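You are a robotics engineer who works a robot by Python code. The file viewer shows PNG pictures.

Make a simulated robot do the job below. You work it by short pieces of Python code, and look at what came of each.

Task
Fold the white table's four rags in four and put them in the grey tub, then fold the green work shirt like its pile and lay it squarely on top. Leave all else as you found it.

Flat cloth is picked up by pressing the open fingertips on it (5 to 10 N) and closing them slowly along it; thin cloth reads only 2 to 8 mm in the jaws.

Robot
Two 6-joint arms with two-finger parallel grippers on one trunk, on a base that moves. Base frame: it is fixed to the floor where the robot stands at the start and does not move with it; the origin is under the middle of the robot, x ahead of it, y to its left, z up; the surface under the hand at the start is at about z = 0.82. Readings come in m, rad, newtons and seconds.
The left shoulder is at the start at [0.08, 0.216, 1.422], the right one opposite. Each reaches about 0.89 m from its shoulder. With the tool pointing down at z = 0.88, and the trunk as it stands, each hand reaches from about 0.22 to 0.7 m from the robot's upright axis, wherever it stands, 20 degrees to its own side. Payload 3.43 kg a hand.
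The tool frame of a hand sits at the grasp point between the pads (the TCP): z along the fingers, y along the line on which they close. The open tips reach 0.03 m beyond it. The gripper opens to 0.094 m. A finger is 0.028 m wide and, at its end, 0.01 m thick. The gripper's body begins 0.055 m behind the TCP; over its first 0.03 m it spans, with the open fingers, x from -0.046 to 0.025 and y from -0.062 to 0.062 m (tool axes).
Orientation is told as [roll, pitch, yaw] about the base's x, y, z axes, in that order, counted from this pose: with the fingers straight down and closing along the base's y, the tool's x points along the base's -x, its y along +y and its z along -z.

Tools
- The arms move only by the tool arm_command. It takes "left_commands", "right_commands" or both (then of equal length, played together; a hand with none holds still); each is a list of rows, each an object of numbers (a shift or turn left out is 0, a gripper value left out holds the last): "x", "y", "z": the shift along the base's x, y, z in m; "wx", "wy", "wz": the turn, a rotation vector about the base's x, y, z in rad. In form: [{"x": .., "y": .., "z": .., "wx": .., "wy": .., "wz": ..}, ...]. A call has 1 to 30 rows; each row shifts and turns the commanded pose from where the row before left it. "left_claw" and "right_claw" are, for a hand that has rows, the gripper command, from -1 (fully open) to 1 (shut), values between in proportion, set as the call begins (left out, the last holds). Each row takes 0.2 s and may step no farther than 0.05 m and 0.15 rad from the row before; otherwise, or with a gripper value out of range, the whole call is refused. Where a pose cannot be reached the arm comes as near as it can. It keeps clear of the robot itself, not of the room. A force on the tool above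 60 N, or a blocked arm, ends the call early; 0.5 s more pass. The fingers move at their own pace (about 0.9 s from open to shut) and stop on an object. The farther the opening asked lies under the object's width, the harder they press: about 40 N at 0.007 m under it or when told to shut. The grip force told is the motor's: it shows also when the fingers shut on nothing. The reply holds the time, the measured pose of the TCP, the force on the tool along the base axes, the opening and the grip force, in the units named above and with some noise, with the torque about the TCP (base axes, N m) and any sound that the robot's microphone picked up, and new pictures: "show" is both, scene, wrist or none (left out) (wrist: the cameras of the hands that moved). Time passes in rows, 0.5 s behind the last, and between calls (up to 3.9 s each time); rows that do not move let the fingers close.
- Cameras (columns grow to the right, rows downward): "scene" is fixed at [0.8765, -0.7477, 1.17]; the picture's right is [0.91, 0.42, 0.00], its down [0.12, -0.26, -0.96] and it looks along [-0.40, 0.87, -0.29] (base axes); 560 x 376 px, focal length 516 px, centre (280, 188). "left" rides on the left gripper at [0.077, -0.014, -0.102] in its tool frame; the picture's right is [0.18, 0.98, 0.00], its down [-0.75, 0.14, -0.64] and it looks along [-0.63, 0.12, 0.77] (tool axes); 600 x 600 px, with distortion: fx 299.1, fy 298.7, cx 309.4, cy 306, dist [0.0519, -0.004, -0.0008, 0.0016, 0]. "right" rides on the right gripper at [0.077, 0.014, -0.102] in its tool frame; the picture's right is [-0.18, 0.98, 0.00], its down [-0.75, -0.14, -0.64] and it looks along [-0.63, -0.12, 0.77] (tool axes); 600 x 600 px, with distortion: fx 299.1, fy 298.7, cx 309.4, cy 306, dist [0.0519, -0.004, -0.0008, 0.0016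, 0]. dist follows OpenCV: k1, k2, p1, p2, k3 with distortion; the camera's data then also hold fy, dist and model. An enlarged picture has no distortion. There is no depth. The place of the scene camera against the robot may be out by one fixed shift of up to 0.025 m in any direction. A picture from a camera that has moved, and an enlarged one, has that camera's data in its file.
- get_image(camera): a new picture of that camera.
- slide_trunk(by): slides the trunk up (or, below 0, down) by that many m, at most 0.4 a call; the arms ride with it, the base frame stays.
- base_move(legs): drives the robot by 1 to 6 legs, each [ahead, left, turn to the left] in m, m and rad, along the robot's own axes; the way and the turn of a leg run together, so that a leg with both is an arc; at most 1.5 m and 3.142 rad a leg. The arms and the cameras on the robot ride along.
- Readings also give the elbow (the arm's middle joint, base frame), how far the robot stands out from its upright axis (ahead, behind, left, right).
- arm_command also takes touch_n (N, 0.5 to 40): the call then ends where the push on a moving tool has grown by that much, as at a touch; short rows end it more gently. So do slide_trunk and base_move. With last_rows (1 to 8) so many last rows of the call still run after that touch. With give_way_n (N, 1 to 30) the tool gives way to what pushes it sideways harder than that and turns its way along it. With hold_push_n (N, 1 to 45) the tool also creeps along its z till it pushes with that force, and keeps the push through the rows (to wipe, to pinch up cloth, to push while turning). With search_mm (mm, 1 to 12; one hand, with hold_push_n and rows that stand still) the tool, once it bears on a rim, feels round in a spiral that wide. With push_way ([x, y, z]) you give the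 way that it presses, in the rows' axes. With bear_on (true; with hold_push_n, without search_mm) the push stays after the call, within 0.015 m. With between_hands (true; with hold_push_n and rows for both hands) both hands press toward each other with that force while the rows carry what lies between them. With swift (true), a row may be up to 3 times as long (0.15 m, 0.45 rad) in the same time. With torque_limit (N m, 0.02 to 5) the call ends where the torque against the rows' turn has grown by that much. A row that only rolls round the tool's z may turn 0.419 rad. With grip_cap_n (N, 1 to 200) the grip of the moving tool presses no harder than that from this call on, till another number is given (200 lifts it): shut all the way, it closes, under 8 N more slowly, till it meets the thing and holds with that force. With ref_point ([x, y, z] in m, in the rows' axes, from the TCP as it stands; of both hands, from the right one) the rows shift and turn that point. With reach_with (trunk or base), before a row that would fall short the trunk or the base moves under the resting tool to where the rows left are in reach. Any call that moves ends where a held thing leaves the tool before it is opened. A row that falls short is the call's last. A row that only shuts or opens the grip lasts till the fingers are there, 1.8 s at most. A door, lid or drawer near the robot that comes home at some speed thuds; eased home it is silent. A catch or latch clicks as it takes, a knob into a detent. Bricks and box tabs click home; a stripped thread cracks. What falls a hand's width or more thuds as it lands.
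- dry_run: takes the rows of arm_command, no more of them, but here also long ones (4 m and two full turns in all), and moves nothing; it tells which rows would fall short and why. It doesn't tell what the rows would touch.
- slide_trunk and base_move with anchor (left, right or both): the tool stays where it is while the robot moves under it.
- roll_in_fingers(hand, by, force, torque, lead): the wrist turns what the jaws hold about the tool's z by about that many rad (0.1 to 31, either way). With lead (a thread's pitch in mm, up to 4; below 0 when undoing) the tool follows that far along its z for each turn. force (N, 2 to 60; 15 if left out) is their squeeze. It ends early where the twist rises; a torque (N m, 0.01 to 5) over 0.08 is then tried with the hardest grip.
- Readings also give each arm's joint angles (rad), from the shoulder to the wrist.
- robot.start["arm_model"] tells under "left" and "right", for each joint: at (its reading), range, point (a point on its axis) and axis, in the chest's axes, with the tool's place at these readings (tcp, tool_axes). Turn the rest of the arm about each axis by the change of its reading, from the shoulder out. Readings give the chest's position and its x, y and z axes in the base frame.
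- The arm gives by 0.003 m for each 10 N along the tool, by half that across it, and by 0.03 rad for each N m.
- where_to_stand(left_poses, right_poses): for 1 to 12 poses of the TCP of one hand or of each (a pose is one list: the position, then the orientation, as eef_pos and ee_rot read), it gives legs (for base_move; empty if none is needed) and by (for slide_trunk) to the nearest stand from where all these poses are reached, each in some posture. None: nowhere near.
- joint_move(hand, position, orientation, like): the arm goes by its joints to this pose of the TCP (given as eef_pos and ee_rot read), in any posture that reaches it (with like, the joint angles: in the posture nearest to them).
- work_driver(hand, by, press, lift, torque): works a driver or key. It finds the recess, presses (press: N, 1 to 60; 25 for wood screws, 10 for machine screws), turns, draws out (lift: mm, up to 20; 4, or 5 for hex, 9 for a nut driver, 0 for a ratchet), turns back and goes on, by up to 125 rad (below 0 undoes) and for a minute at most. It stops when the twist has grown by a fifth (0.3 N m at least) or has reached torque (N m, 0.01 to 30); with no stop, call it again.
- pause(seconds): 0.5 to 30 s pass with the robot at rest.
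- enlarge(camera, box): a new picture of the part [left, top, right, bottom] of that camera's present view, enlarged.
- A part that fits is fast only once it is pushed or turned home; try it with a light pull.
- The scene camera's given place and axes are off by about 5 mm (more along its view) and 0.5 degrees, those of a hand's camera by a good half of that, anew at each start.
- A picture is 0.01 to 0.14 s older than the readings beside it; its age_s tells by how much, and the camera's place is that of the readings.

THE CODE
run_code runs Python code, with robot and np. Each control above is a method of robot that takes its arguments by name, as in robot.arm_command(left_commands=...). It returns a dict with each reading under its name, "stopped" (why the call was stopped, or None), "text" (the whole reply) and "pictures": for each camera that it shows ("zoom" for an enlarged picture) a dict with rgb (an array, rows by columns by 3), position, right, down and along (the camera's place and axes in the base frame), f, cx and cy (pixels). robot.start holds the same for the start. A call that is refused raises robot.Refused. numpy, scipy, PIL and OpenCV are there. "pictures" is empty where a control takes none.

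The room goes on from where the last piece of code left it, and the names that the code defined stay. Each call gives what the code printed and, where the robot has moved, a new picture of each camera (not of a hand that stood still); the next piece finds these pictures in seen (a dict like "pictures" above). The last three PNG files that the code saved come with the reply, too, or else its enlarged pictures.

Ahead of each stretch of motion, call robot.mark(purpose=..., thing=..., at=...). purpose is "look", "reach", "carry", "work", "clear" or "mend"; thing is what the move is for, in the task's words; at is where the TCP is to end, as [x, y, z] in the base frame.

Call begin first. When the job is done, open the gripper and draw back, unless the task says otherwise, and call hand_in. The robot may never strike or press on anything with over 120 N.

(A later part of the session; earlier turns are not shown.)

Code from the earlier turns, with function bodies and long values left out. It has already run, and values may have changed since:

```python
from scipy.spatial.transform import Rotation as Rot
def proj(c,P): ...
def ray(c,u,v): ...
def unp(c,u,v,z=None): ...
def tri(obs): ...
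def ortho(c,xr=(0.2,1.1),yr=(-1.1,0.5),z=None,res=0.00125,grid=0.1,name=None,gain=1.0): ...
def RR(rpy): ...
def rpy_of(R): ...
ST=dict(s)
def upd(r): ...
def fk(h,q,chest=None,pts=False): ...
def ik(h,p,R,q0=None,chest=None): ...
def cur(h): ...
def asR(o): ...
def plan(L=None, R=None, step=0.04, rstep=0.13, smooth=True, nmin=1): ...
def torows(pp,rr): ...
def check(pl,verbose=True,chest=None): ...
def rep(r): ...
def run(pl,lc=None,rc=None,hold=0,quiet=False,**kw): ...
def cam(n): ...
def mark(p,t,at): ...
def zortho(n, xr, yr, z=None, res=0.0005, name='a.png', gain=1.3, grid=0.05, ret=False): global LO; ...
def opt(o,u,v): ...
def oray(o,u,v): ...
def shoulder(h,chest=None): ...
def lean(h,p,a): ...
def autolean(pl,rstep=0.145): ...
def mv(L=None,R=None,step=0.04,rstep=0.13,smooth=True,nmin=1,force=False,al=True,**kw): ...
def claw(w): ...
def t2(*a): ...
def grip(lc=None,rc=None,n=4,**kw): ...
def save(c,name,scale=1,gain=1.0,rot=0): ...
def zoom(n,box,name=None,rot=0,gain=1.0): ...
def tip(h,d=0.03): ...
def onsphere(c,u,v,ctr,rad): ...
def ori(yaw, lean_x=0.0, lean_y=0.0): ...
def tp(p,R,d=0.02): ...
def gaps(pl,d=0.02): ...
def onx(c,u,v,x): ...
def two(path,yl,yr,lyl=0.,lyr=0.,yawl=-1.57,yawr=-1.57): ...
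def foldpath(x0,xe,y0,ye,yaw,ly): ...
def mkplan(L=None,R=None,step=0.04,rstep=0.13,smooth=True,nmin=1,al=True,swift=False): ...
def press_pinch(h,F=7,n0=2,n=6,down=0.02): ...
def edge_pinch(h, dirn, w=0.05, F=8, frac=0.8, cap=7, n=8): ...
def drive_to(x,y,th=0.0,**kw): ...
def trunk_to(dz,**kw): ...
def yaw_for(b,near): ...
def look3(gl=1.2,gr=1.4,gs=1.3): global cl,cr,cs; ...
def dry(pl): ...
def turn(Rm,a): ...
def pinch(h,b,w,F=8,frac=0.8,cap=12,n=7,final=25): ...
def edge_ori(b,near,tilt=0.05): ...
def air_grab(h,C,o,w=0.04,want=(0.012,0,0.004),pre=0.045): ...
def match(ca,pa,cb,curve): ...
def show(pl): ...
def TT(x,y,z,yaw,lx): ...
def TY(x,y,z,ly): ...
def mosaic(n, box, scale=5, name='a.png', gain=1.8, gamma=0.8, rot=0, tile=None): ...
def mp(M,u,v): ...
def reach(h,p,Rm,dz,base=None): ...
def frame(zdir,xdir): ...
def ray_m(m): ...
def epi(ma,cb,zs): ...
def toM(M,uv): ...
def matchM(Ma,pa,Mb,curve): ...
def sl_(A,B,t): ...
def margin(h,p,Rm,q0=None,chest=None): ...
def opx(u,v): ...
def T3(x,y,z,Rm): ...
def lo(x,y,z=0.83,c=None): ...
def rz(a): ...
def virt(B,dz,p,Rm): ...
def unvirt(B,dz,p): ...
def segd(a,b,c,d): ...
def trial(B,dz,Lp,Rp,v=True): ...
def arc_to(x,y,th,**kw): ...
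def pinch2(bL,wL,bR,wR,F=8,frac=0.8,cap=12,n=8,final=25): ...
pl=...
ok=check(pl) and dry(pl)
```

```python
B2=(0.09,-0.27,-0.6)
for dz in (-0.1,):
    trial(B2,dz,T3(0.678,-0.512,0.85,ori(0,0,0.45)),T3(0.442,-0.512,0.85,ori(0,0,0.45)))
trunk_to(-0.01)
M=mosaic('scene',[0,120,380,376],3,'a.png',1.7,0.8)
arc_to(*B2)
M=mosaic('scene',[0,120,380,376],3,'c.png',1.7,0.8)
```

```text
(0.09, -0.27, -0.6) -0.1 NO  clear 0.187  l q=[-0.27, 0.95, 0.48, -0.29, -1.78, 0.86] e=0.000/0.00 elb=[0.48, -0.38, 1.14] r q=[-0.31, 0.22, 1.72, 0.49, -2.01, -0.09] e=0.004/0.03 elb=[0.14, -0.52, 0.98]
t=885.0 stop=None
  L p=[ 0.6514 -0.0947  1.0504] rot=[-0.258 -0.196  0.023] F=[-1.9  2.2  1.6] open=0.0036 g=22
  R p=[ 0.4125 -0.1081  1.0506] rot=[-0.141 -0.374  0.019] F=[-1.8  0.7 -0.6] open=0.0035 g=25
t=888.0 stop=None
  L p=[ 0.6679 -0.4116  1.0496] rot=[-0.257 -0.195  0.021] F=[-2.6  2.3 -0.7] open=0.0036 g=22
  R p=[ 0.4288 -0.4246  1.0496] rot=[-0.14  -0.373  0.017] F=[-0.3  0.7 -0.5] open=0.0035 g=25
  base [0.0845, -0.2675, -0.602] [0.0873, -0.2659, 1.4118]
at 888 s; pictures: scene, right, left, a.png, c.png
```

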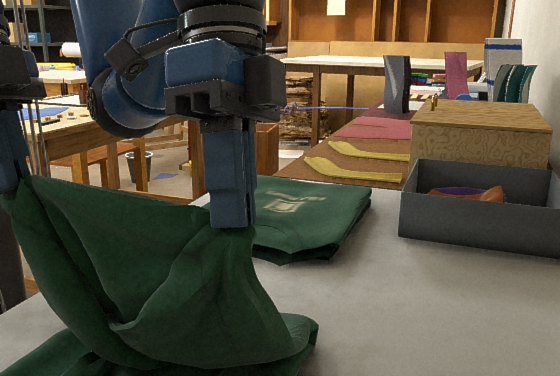

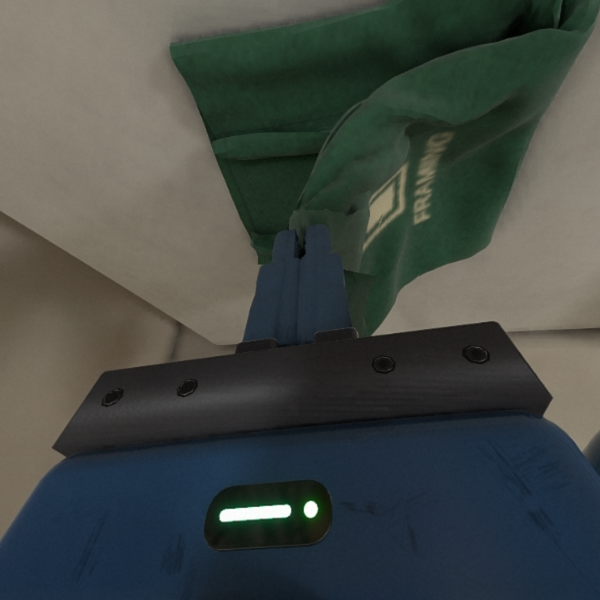

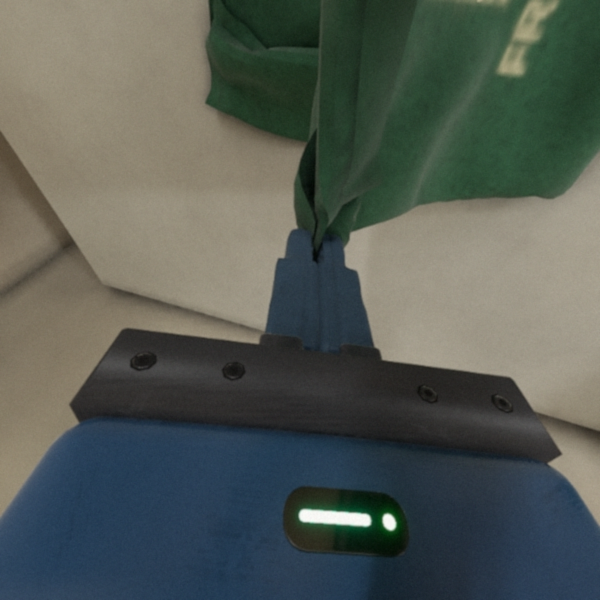

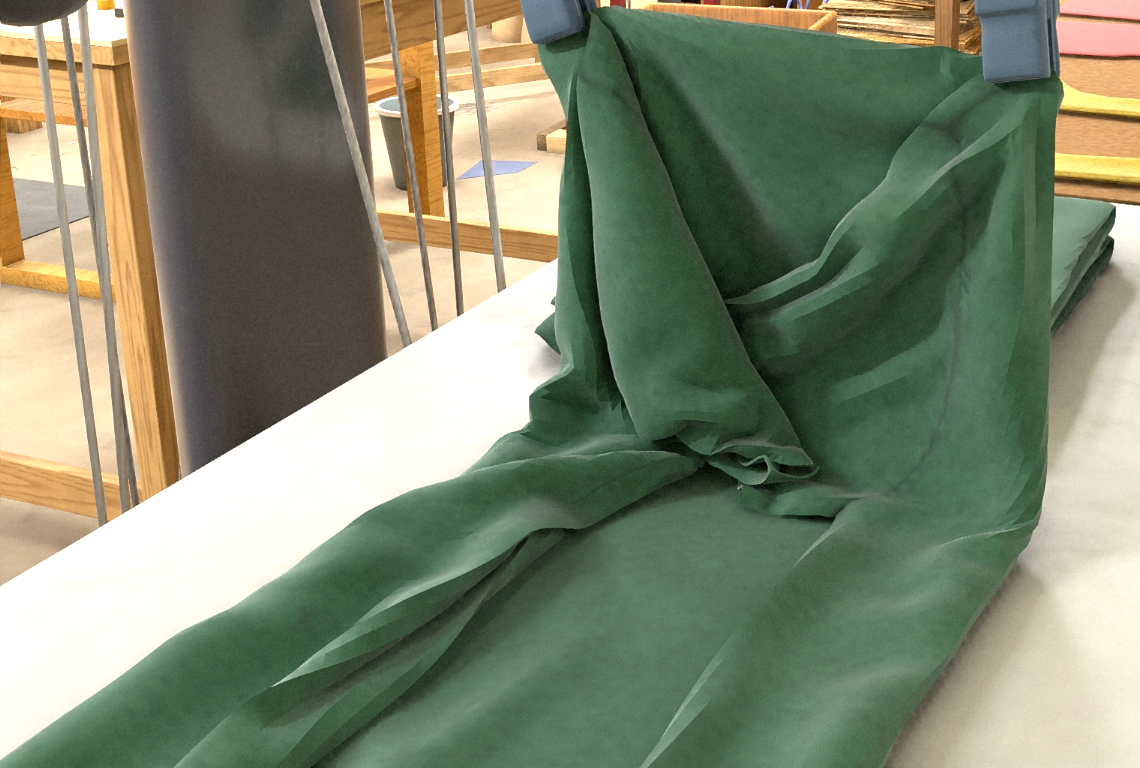

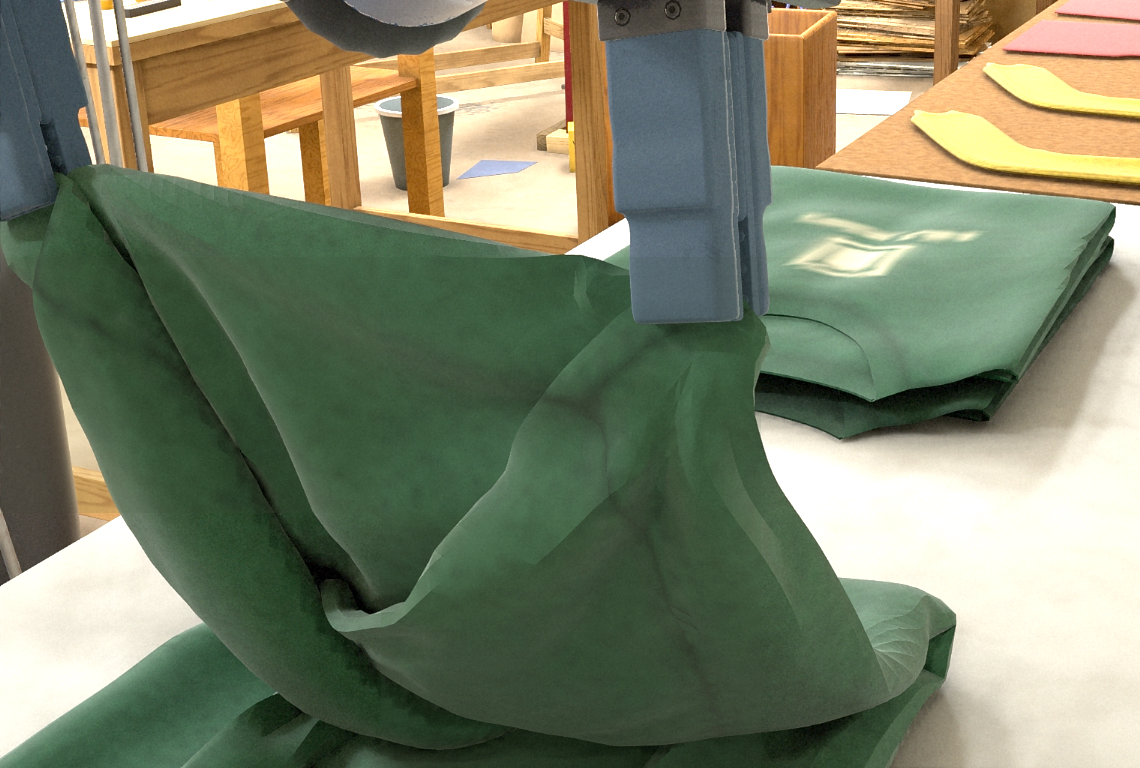

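```python
pl=mkplan(L=[T3(0.676,-0.468,0.975,ori(0,0.1,0.0)),T3(0.678,-0.505,0.915,ori(0,0.05,0.15))],R=[T3(0.441,-0.468,0.975,ori(0,0.15,0.05)),T3(0.442,-0.497,0.915,ori(0,0.05,0.2))],step=0.022)
ok=check(pl) and dry(pl);print(gaps(pl,0.025))
if ok:
    run(pl)
    zortho('right',(0.36,0.76),(-0.66,-0.18),0.832,0.0005,'b.png',2.0,0.02)
    zortho('left',(0.56,0.78),(-0.66,-0.25),0.832,0.0005,'a.png',2.0,0.02)
    M=mosaic('scene',[0,220,380,376],3,'c.png',1.7,0.8)
```

```text
left rows 7 worst 0.0000 m 0.000 rad at 2 max joint step 0.15 q [-0.2   0.63  0.    1.08 -0.14 -1.78  0.78]
right rows 7 worst 0.0000 m 0.000 rad at 1 max joint step 0.10 q [-0.47  0.17  0.    1.79  0.22 -1.92 -0.06]
every row is in reach
[0.235 0.235 0.235 0.234 0.234 0.235 0.236 0.236]
t=889.9 stop=None
  L p=[ 0.6762 -0.5075  0.9452] rot=[ 0.148 -0.054  0.   ] F=[0.6 0.5 1.7] open=0.0036 g=22
  R p=[ 0.4399 -0.501   0.9446] rot=[ 0.194 -0.049 -0.002] F=[-0.1 -0.9  0.7] open=0.0035 g=25
  left joints allow a turn about the tool's z of: [3.665, -2.094]
  right joints allow a turn about the tool's z of: [2.967, -2.793]
at 890 s; pictures: scene, right, left, b.png, a.png, c.png
```

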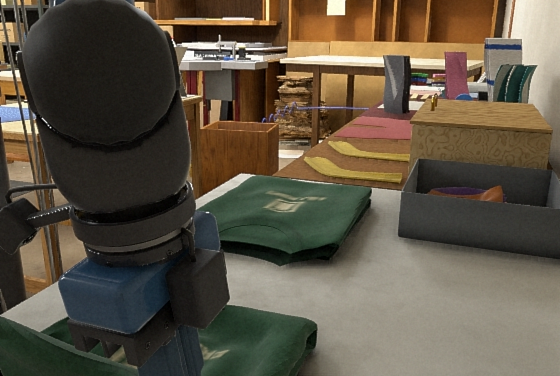

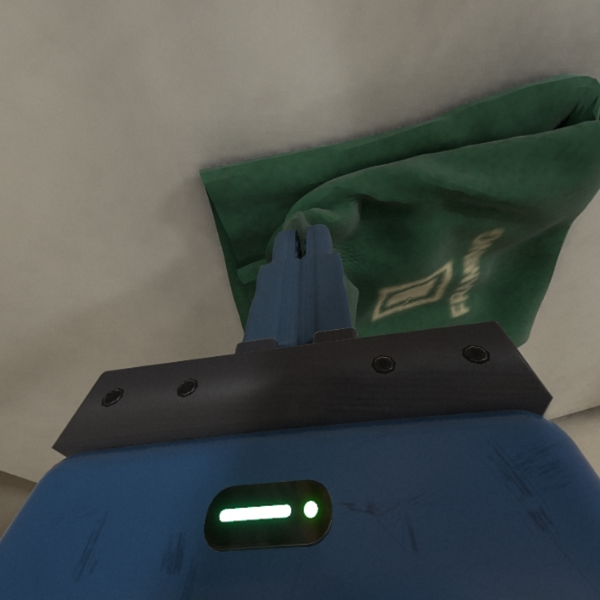

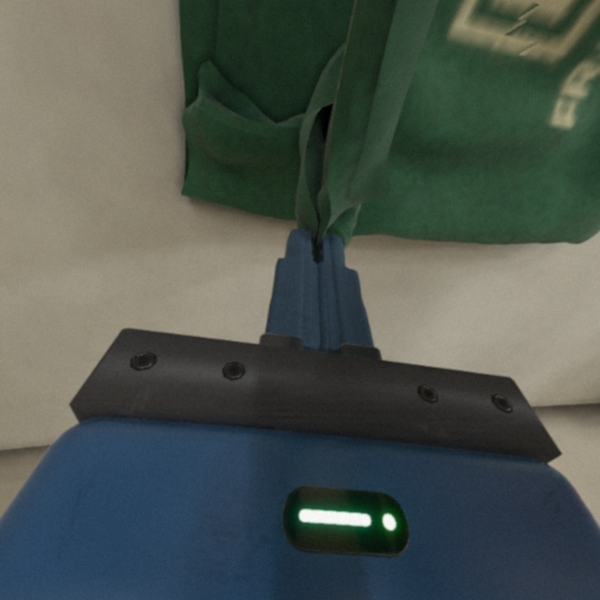

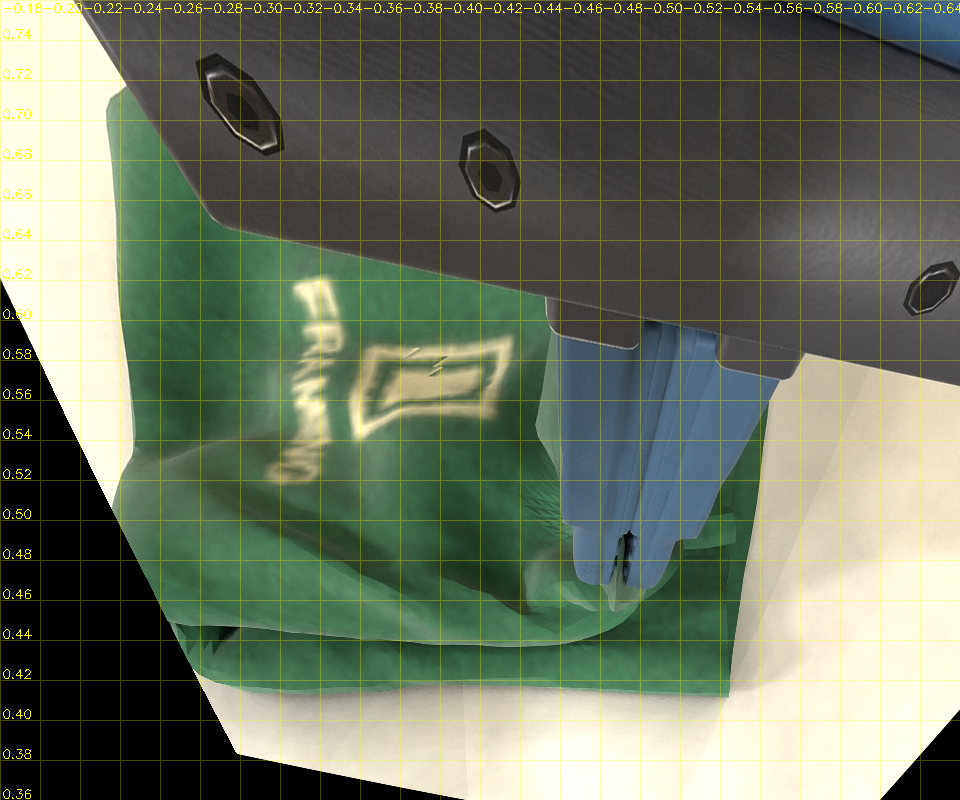

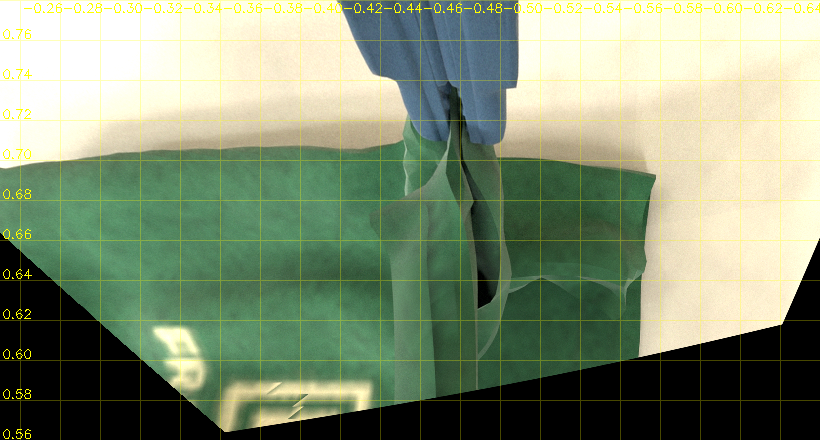

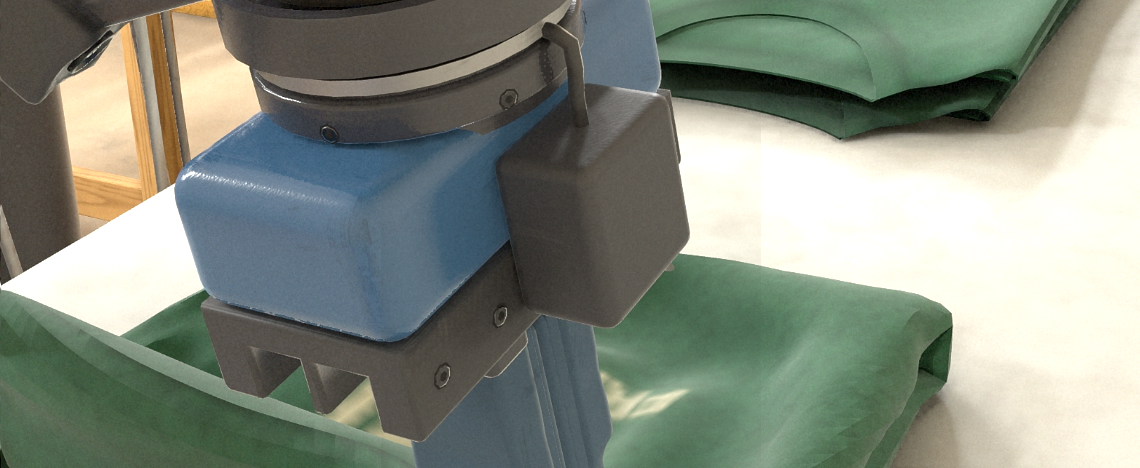

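```python
trunk_to(-0.06)
pl=mkplan(L=[T3(0.671,-0.519,0.846,ori(0,0.03,0.25))],R=[T3(0.434,-0.509,0.846,ori(0,0.03,0.3))],step=0.01,rstep=0.05)
ok=check(pl) and dry(pl);print(gaps(pl,0.025))
if ok:
    run(pl)
    zortho('right',(0.36,0.76),(-0.66,-0.18),0.835,0.0005,'b.png',2.0,0.02)
    zoom('left',[120,0,520,340],'a.png',gain=1.8)
```

```text
t=891.1 stop=None
  L p=[ 0.6761 -0.508   0.8956] rot=[ 0.148 -0.054  0.   ] F=[-1.2  1.2 -0.1] open=0.0036 g=22
  R p=[ 0.4403 -0.5006  0.8953] rot=[ 0.194 -0.049 -0.002] F=[-1.  -0.7  0.7] open=0.0035 g=25
left rows 3 worst 0.0000 m 0.000 rad at 3 max joint step 0.12 q [-0.25  0.75  0.    0.78 -0.19 -1.7   0.84]
right rows 3 worst 0.0000 m 0.000 rad at 3 max joint step 0.04 q [-0.38  0.16  0.    1.72  0.32 -1.9  -0.13]
every row is in reach
[0.236 0.236 0.237 0.237]
t=892.3 stop=None
  L p=[ 0.6703 -0.5258  0.8751] rot=[ 0.244 -0.024 -0.003] F=[-0.2 -0.6  4. ] open=0.0036 g=22
  R p=[ 0.4332 -0.5188  0.8749] rot=[ 0.304 -0.033 -0.007] F=[-0.1  0.   1.4] open=0.0035 g=25
  left joints allow a turn about the tool's z of: [3.84, -2.094]
  right joints allow a turn about the tool's z of: [3.142, -2.793]
at 892 s; pictures: scene, right, left, b.png, a.png
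```

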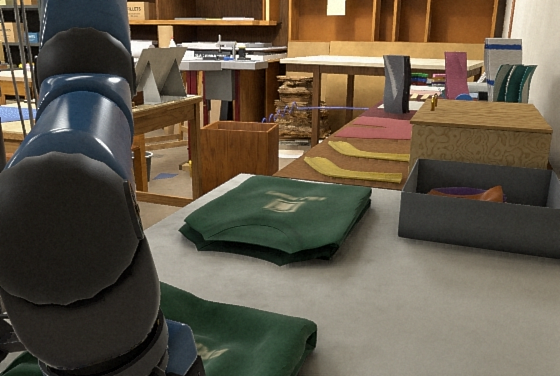

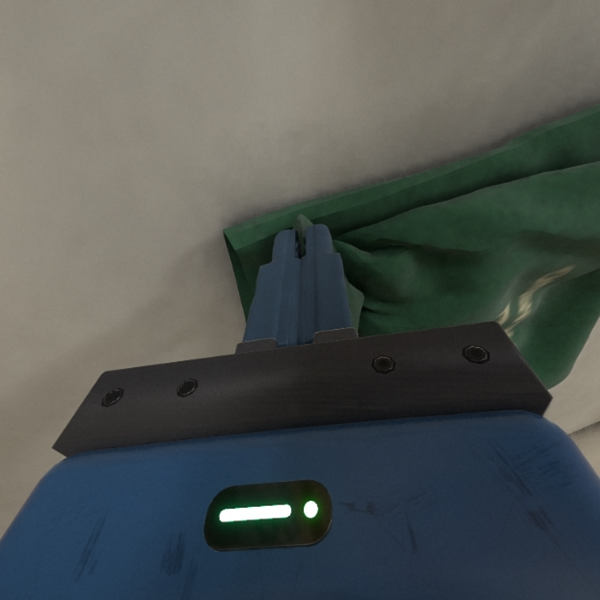

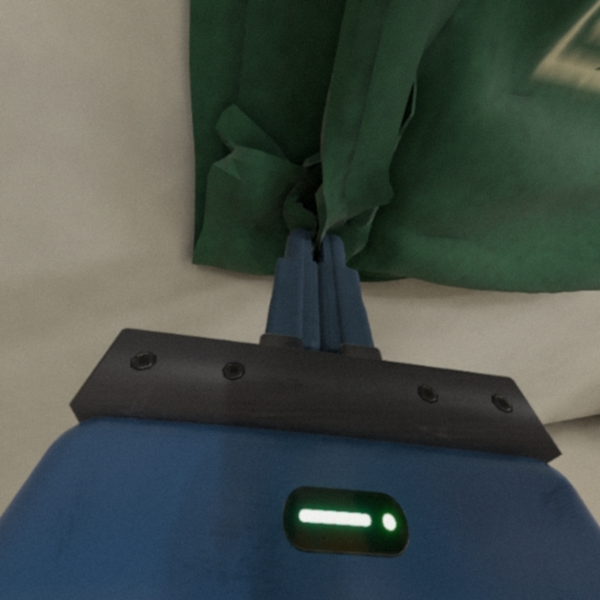

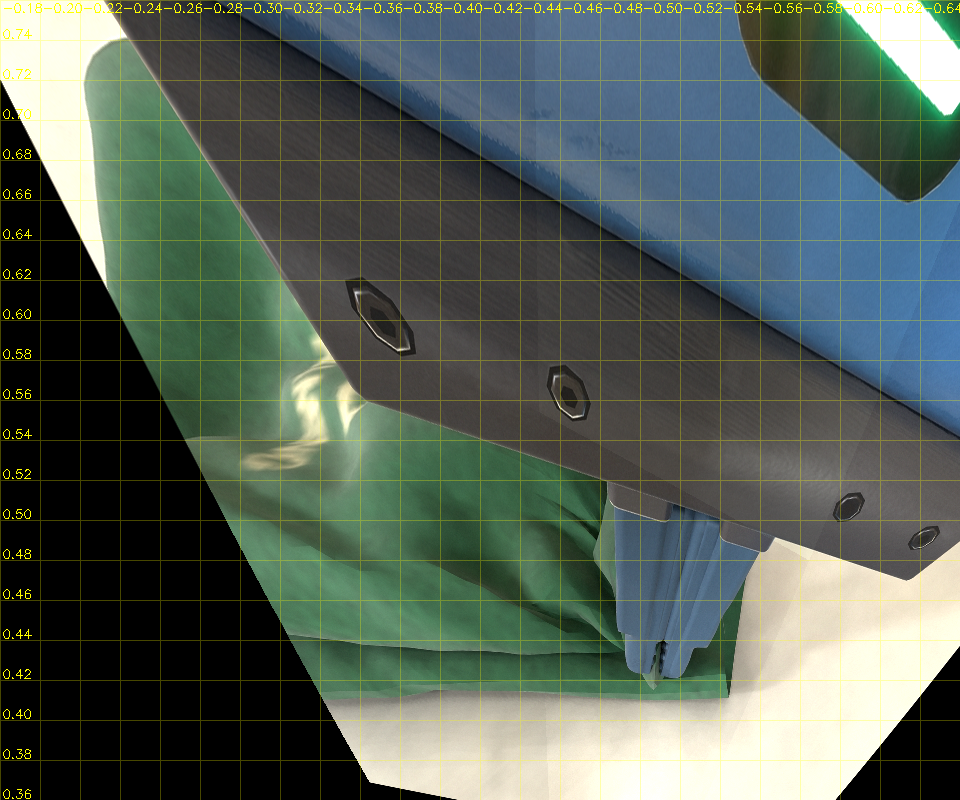

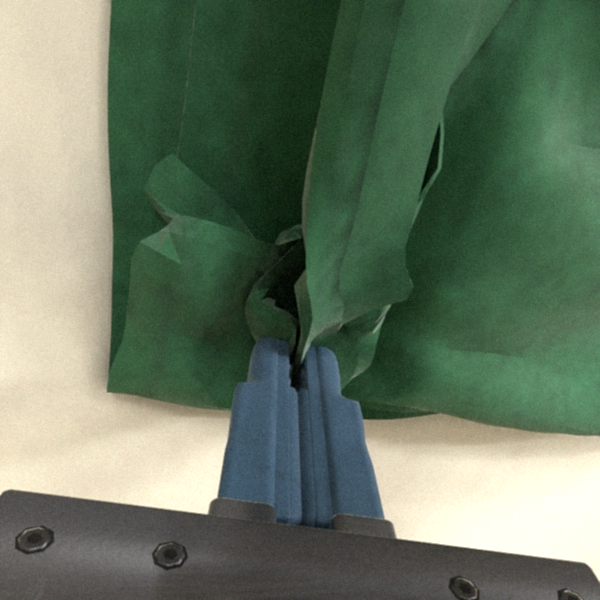

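```python
mark('clear','green work shirt',[0.62,-0.45,1.0])
rows=[{'x':0.},{'y':-0.005},{'y':-0.005},{'y':-0.005}]
r=upd(robot.arm_command(left_commands=rows,right_commands=rows,left_claw=claw(0.032),right_claw=claw(0.032)))
pl=mkplan(L=[T3(0.671,-0.565,0.848,ori(0,0.03,0.1)),T3(0.668,-0.585,0.885,ori(0,0.05,0.0)),T3(0.62,-0.54,0.97,ori(0,0.1,0.0))],R=[T3(0.434,-0.555,0.848,ori(0,0.03,0.2)),T3(0.434,-0.575,0.885,ori(0,0.05,0.1)),T3(0.42,-0.53,0.97,ori(0,0.2,0.0))],step=0.02)
ok=check(pl) and dry(pl)
if ok:
    run(pl)
    zortho('right',(0.36,0.76),(-0.66,-0.18),0.838,0.0005,'b.png',2.0,0.02)
    zortho('left',(0.50,0.78),(-0.66,-0.22),0.838,0.0005,'a.png',2.0,0.02)
    M=mosaic('scene',[0,220,380,376],3,'c.png',1.7,0.8)
    print(ST['right_elbow'])
```

```text
left rows 9 worst 0.0000 m 0.000 rad at 9 max joint step 0.18 q [-0.3   0.52  0.    1.6  -0.09 -1.98  0.87]
right rows 9 worst 0.0000 m 0.000 rad at 8 max joint step 0.09 q [-0.48  0.06  0.    2.26  0.03 -1.96 -0.11]
every row is in reach
t=896.9 stop=None
  L p=[ 0.6167 -0.5399  1.0003] rot=[-0.066 -0.157  0.005] F=[2.6 2.5 0.4] open=0.0316 g=0
  R p=[ 0.4141 -0.5299  0.9999] rot=[-0.021 -0.356  0.007] F=[-1.4 -0.1 -0.3] open=0.0315 g=0
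  left joints allow a turn about the tool's z of: [3.84, -2.094]
  right joints allow a turn about the tool's z of: [2.967, -2.793]
[0.087, -0.494, 1.003]
at 897 s; pictures: scene, right, left, b.png, a.png, c.png
```

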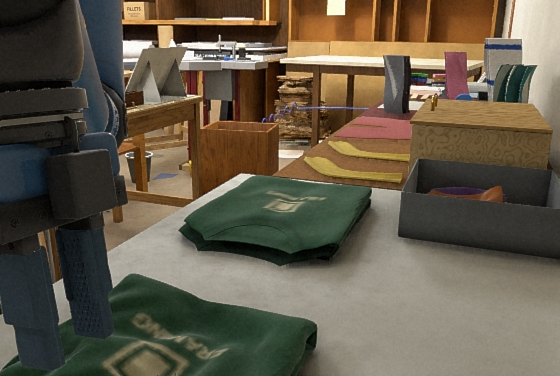

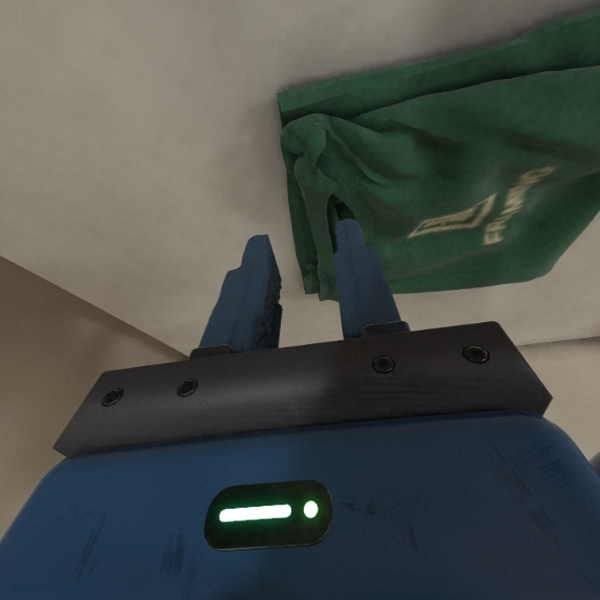

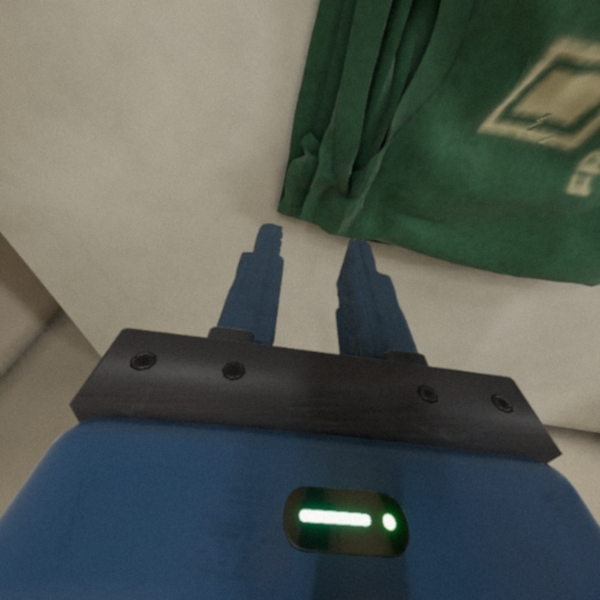

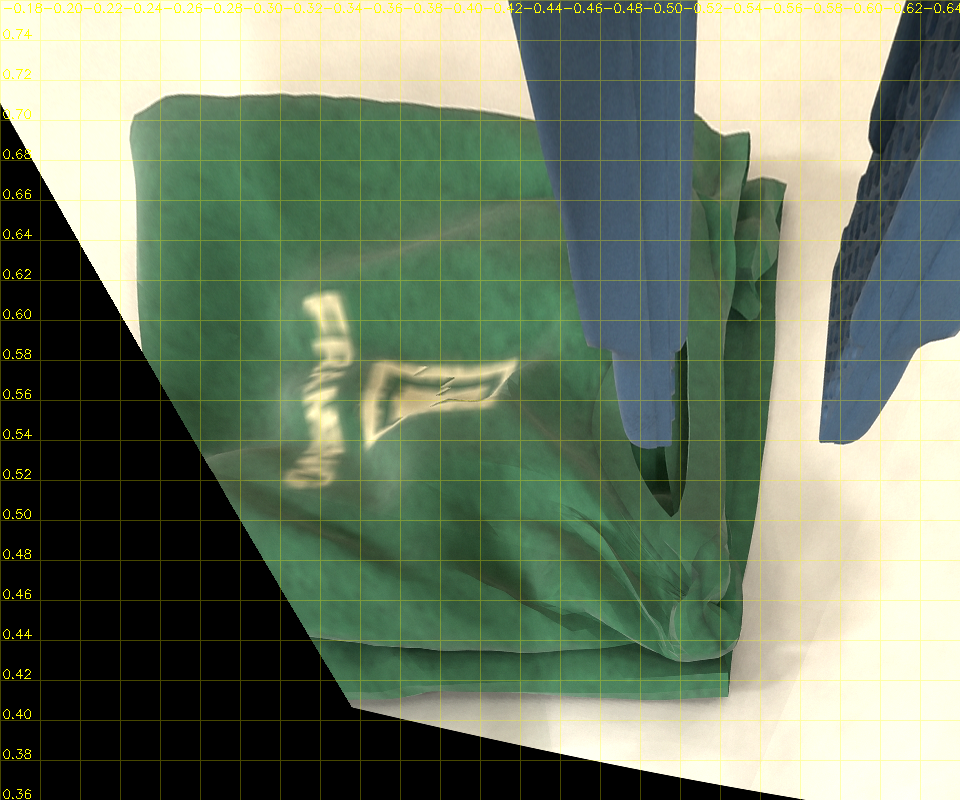

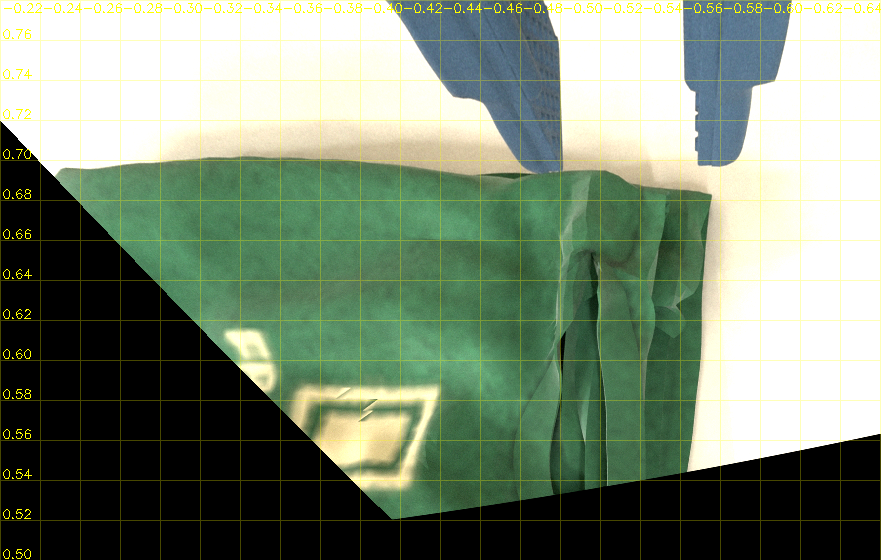

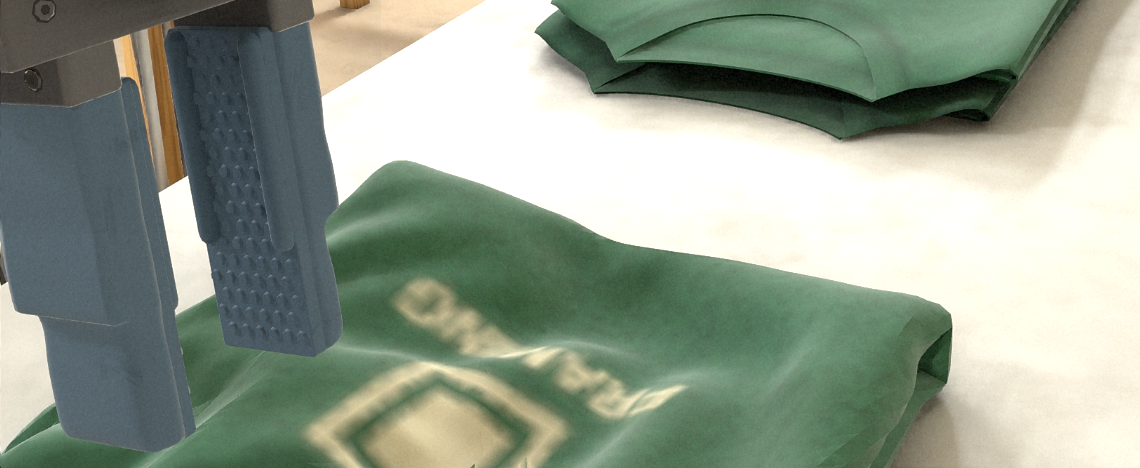

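```python
oF=edge_ori((0,-1,0),0,0.13)
def vdry(B,dz,Lp,Rp):
    a={}
    for h,(p,o) in (('left',Lp),('right',Rp)):
        p2,R2=virt(B,dz,p,o);p0,R0_=cur(h);w=Rot.from_matrix(R2@R0_.T).as_rotvec();d=p2-p0
        a[h+'_commands']=[dict(x=float(d[0]),y=float(d[1]),z=float(d[2]),wx=float(w[0]),wy=float(w[1]),wz=float(w[2]))]
    return robot.dry_run(**a)['text']
for B in [(0.09,-0.29,0.0),(0.09,-0.29,0.15),(0.09,-0.29,0.3),(0.11,-0.29,0.15)]:
    for dz in (0.0,-0.05):
        trial(B,dz,((0.437,-0.26,0.858),oF),((0.68,-0.26,0.858),oF))
print(vdry((0.09,-0.29,0.15),-0.02,((0.437,-0.26,0.858),oF),((0.68,-0.26,0.858),oF)))
```

```text
(0.09, -0.29, 0.0) 0.0 OK  clear 0.148  l q=[-0.54, -0.12, 1.82, 0.11, -1.63, 0.56] e=0.000/0.00 elb=[0.16, -0.07, 1.06] r q=[-0.49, 0.83, 0.39, -0.12, -1.29, 0.52] e=0.000/0.00 elb=[0.43, -0.37, 1.2]
(0.09, -0.29, 0.0) -0.05 OK  clear 0.120  l q=[-0.54, -0.11, 1.96, 0.11, -1.79, 0.58] e=0.000/0.00 elb=[0.17, -0.07, 1.01] r q=[-0.49, 0.71, 0.79, -0.11, -1.56, 0.49] e=0.000/0.00 elb=[0.4, -0.38, 1.12]
(0.09, -0.29, 0.15) 0.0 OK  clear 0.127  l q=[-0.67, -0.03, 1.72, 0.11, -1.63, 0.53] e=0.000/0.00 elb=[0.16, -0.07, 1.06] r q=[-0.34, 0.6, 0.82, -0.11, -1.49, 0.5] e=0.000/0.00 elb=[0.41, -0.38, 1.14]
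(0.09, -0.29, 0.15) -0.05 OK  clear 0.115  l q=[-0.67, -0.02, 1.87, 0.12, -1.78, 0.55] e=0.000/0.00 elb=[0.16, -0.08, 1.01] r q=[-0.34, 0.57, 1.04, -0.12, -1.67, 0.48] e=0.000/0.00 elb=[0.4, -0.38, 1.09]
(0.09, -0.29, 0.3) 0.0 OK  clear 0.118  l q=[-0.78, 0.06, 1.62, 0.12, -1.62, 0.5] e=0.000/0.00 elb=[0.15, -0.08, 1.06] r q=[-0.19, 0.46, 1.06, -0.11, -1.58, 0.48] e=0.000/0.00 elb=[0.4, -0.38, 1.11]
(0.09, -0.29, 0.3) -0.05 OK  clear 0.112  l q=[-0.78, 0.07, 1.77, 0.12, -1.78, 0.51] e=0.000/0.00 elb=[0.16, -0.09, 1.01] r q=[-0.19, 0.45, 1.24, -0.12, -1.74, 0.46] e=0.000/0.00 elb=[0.4, -0.38, 1.06]
(0.11, -0.29, 0.15) 0.0 OK  clear 0.125  l q=[-0.7, -0.08, 1.77, 0.11, -1.63, 0.56] e=0.000/0.00 elb=[0.16, -0.07, 1.06] r q=[-0.36, 0.52, 0.95, -0.11, -1.54, 0.51] e=0.000/0.00 elb=[0.41, -0.38, 1.13]
(0.11, -0.29, 0.15) -0.05 OK  clear 0.117  l q=[-0.7, -0.06, 1.92, 0.11, -1.78, 0.58] e=0.000/0.00 elb=[0.17, -0.07, 1.01] r q=[-0.36, 0.5, 1.15, -0.11, -1.71, 0.49] e=0.000/0.00 elb=[0.4, -0.39, 1.07]
every row is in reach
at 897 s; pictures: scene
```

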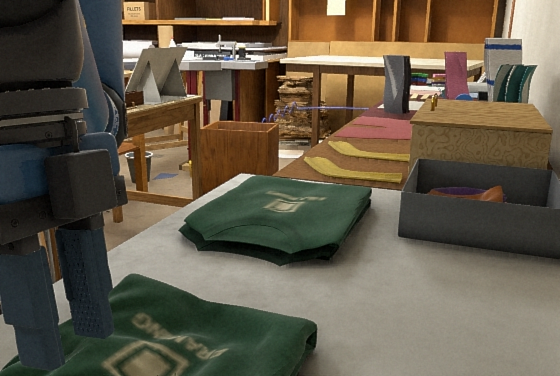

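```python
mark('reach','green work shirt (fold edge)',[0.675,-0.26,0.858])
trunk_to(0.0)
arc_to(0.09,-0.288,0.1)
pl=mkplan(L=[((0.52,-0.11,1.04),ori(0.3,0.2)),((0.435,-0.19,0.99),ori(0,0.1,-0.1))],R=[((0.60,-0.32,1.04),ori(0.3,0.15)),((0.665,-0.275,0.98),ori(0,0.03,-0.1))],step=0.035)
def clr(pl):
    Q={h:np.array(ST[h+'_joint angles']) for h in('left','right')};out=[]
    n=len(next(iter(pl.values()))[0])
    for i in range(n):
        S={}
        for h in Q:
            if h in pl: Q[h],_,_=ik(h,pl[h][0][i],pl[h][1][i].as_matrix(),Q[h])
            t,_,P=fk(h,Q[h],pts=True);S[h]=[P[1],P[3],P[5],t]
        out.append(min(segd(S['left'][a],S['left'][a+1],S['right'][b],S['right'][b+1]) for a in range(3) for b in range(3)))
    return np.round(out,3)
print(check(pl),dry(pl),clr(pl))
```

```text
t=898.2 stop=None
  L p=[ 0.6174 -0.5404  1.0598] rot=[-0.066 -0.157  0.005] F=[-1.   2.   0.4] open=0.0316 g=0
  R p=[ 0.4141 -0.5301  1.0592] rot=[-0.019 -0.356  0.007] F=[-2.8 -0.1 -1.1] open=0.0315 g=0
t=900.5 stop=None
  L p=[ 0.6771 -0.1555  1.0598] rot=[-0.066 -0.157  0.703] F=[-0.1  1.8 -0.8] open=0.0316 g=0
  R p=[ 0.5151 -0.2781  1.0594] rot=[-0.021 -0.356  0.705] F=[-1.6 -1.1 -0.1] open=0.0315 g=0
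  base [0.0894, -0.2877, 0.094] [0.0934, -0.2846, 1.4222]
left rows 9 worst 0.0000 m 0.000 rad at 2 max joint step 0.22 q [-0.48 -0.12  0.    2.24  0.06 -1.99  0.42]
right rows 9 worst 0.0000 m 0.000 rad at 2 max joint step 0.19 q [-0.38  0.51  0.    1.36 -0.11 -1.89  0.44]
every row is in reach
True True [0.169 0.192 0.194 0.201 0.211 0.223 0.232 0.231 0.208 0.179]
at 900 s; pictures: scene, right, left
```

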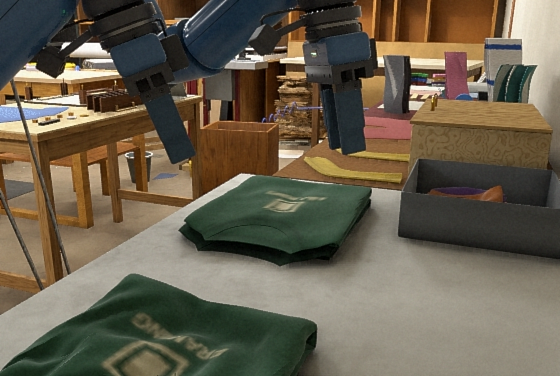

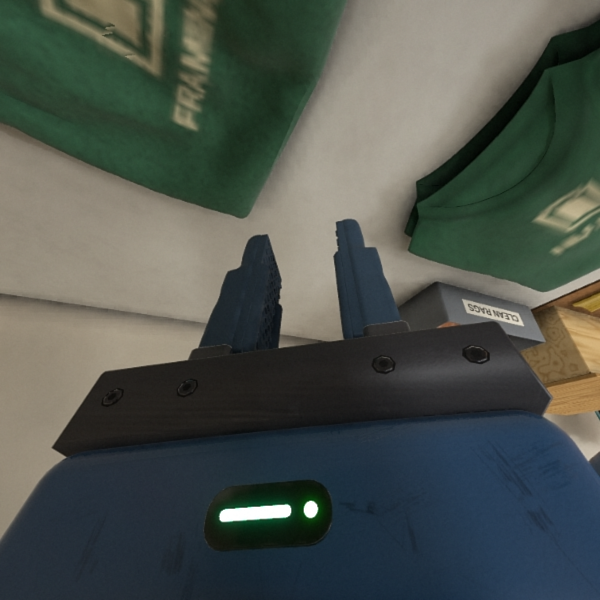

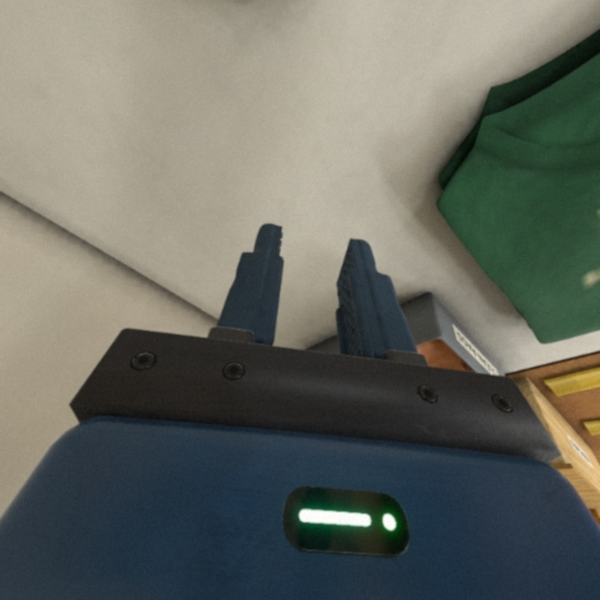

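```python
MA=mosaic('right',[390,20,600,300],3.6,'pa.png',2.0,0.8)
MB=mosaic('left',[420,30,600,360],3.2,'pb.png',1.8,0.8)
run(pl,lc=claw(0.064),rc=claw(0.064))
zortho('left',(0.36,0.74),(-0.42,-0.16),0.84,0.0004,'a.png',1.9,0.02)
zortho('right',(0.60,0.76),(-0.42,-0.16),0.84,0.0004,'b.png',2.0,0.02)
M=mosaic('scene',[40,255,340,376],3.8,'c.png',1.7,0.8)
```

```text
t=903.3 stop=None
  L p=[ 0.4349 -0.1901  0.9902] rot=[-0.099 -0.098  0.007] F=[-1.2 -0.3  1.3] open=0.0637 g=0
  R p=[ 0.6652 -0.2743  0.9798] rot=[-0.101 -0.028  0.002] F=[-0.6 -0.8 -0.5] open=0.0645 g=0
  left joints allow a turn about the tool's z of: [3.316, -2.443]
  right joints allow a turn about the tool's z of: [2.443, -3.316]
at 903 s; pictures: scene, right, left, a.png, b.png, c.png
```

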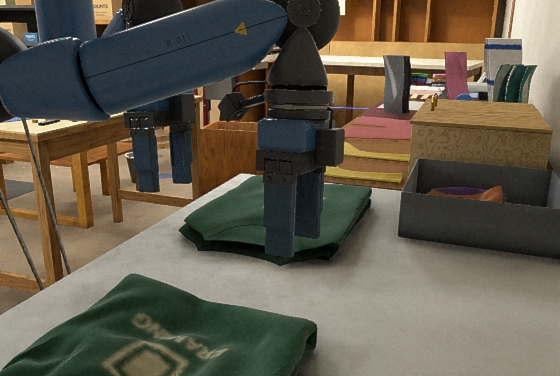

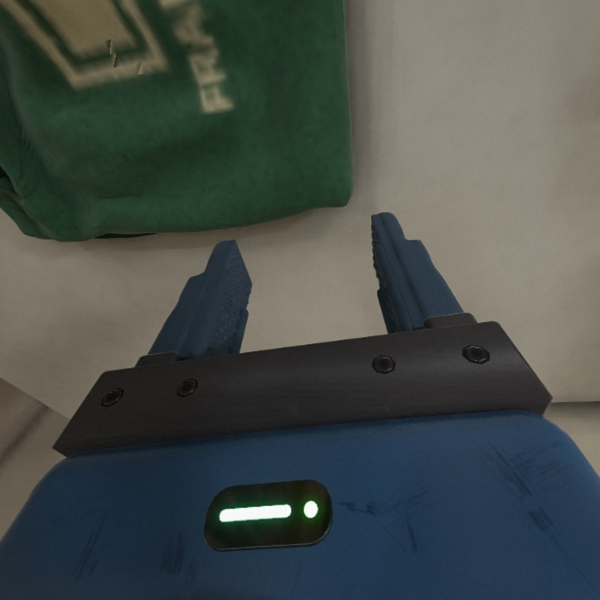

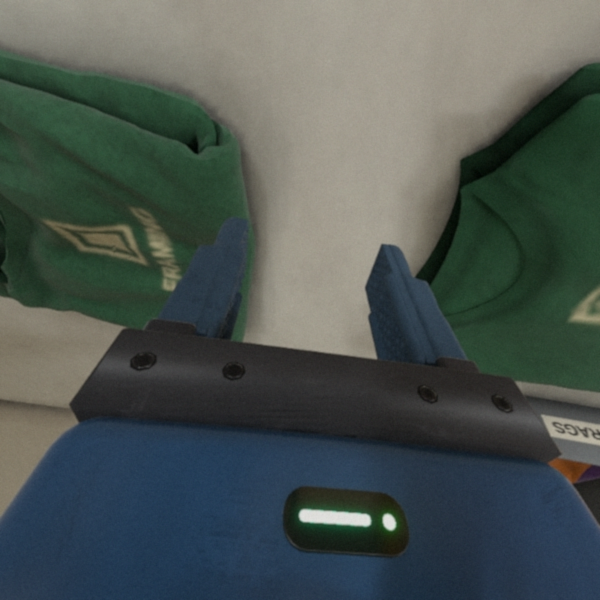

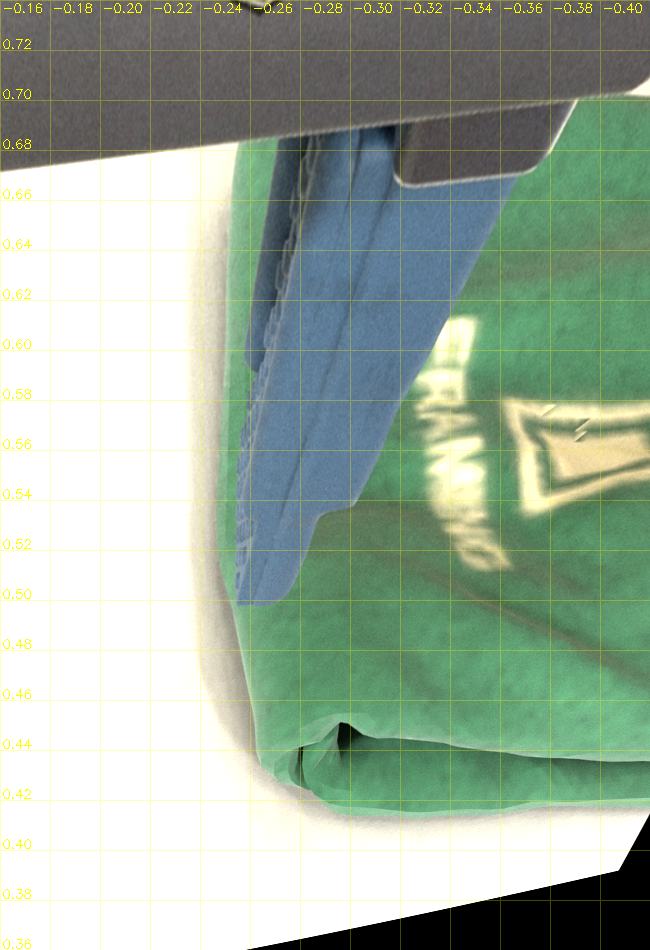

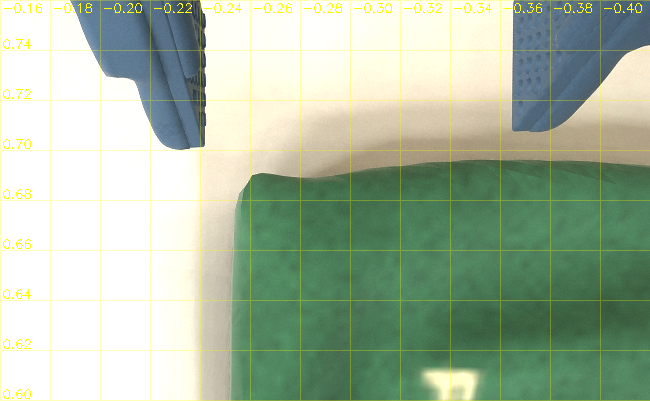

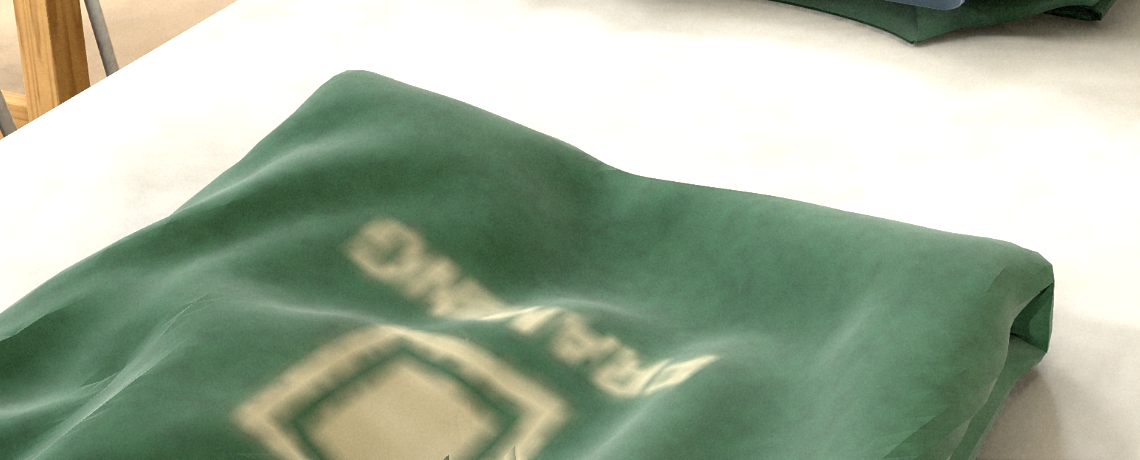

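```python
pl=mkplan(L=[((0.452,-0.25,0.925),oF),((0.456,-0.262,0.89),oF),((0.456,-0.263,0.864),oF)],R=[((0.671,-0.26,0.925),oF),((0.672,-0.259,0.89),oF),((0.672,-0.259,0.862),oF)],step=0.022)
ok=check(pl) and dry(pl);print(clr(pl))
if ok:
    run(pl)
    zoom('left',[170,110,490,380],'a.png',gain=1.8)
    zoom('right',[130,110,450,380],'b.png',gain=1.8)
    M=mosaic('scene',[40,235,340,376],3.8,'c.png',1.7,0.8)
```

```text
left rows 8 worst 0.0000 m 0.000 rad at 6 max joint step 0.07 q [-0.61 -0.02  0.    1.73  0.11 -1.65  0.53]
right rows 8 worst 0.0000 m 0.000 rad at 5 max joint step 0.10 q [-0.41  0.6   0.    0.83 -0.11 -1.5   0.51]
every row is in reach
[0.178 0.16  0.144 0.13  0.118 0.11  0.104 0.105 0.109]
t=905.8 stop=None
  L p=[ 0.4556 -0.2627  0.8643] rot=[-0.133 -0.004  0.002] F=[ 0.5 -0.1  2.2] open=0.0637 g=0
  R p=[ 0.6719 -0.2593  0.8621] rot=[-0.124  0.     0.   ] F=[-0.6 -0.8  0.9] open=0.0645 g=0
  left joints allow a turn about the tool's z of: [3.491, -2.443]
  right joints allow a turn about the tool's z of: [2.443, -3.491]
at 906 s; pictures: scene, right, left, a.png, b.png, c.png
```

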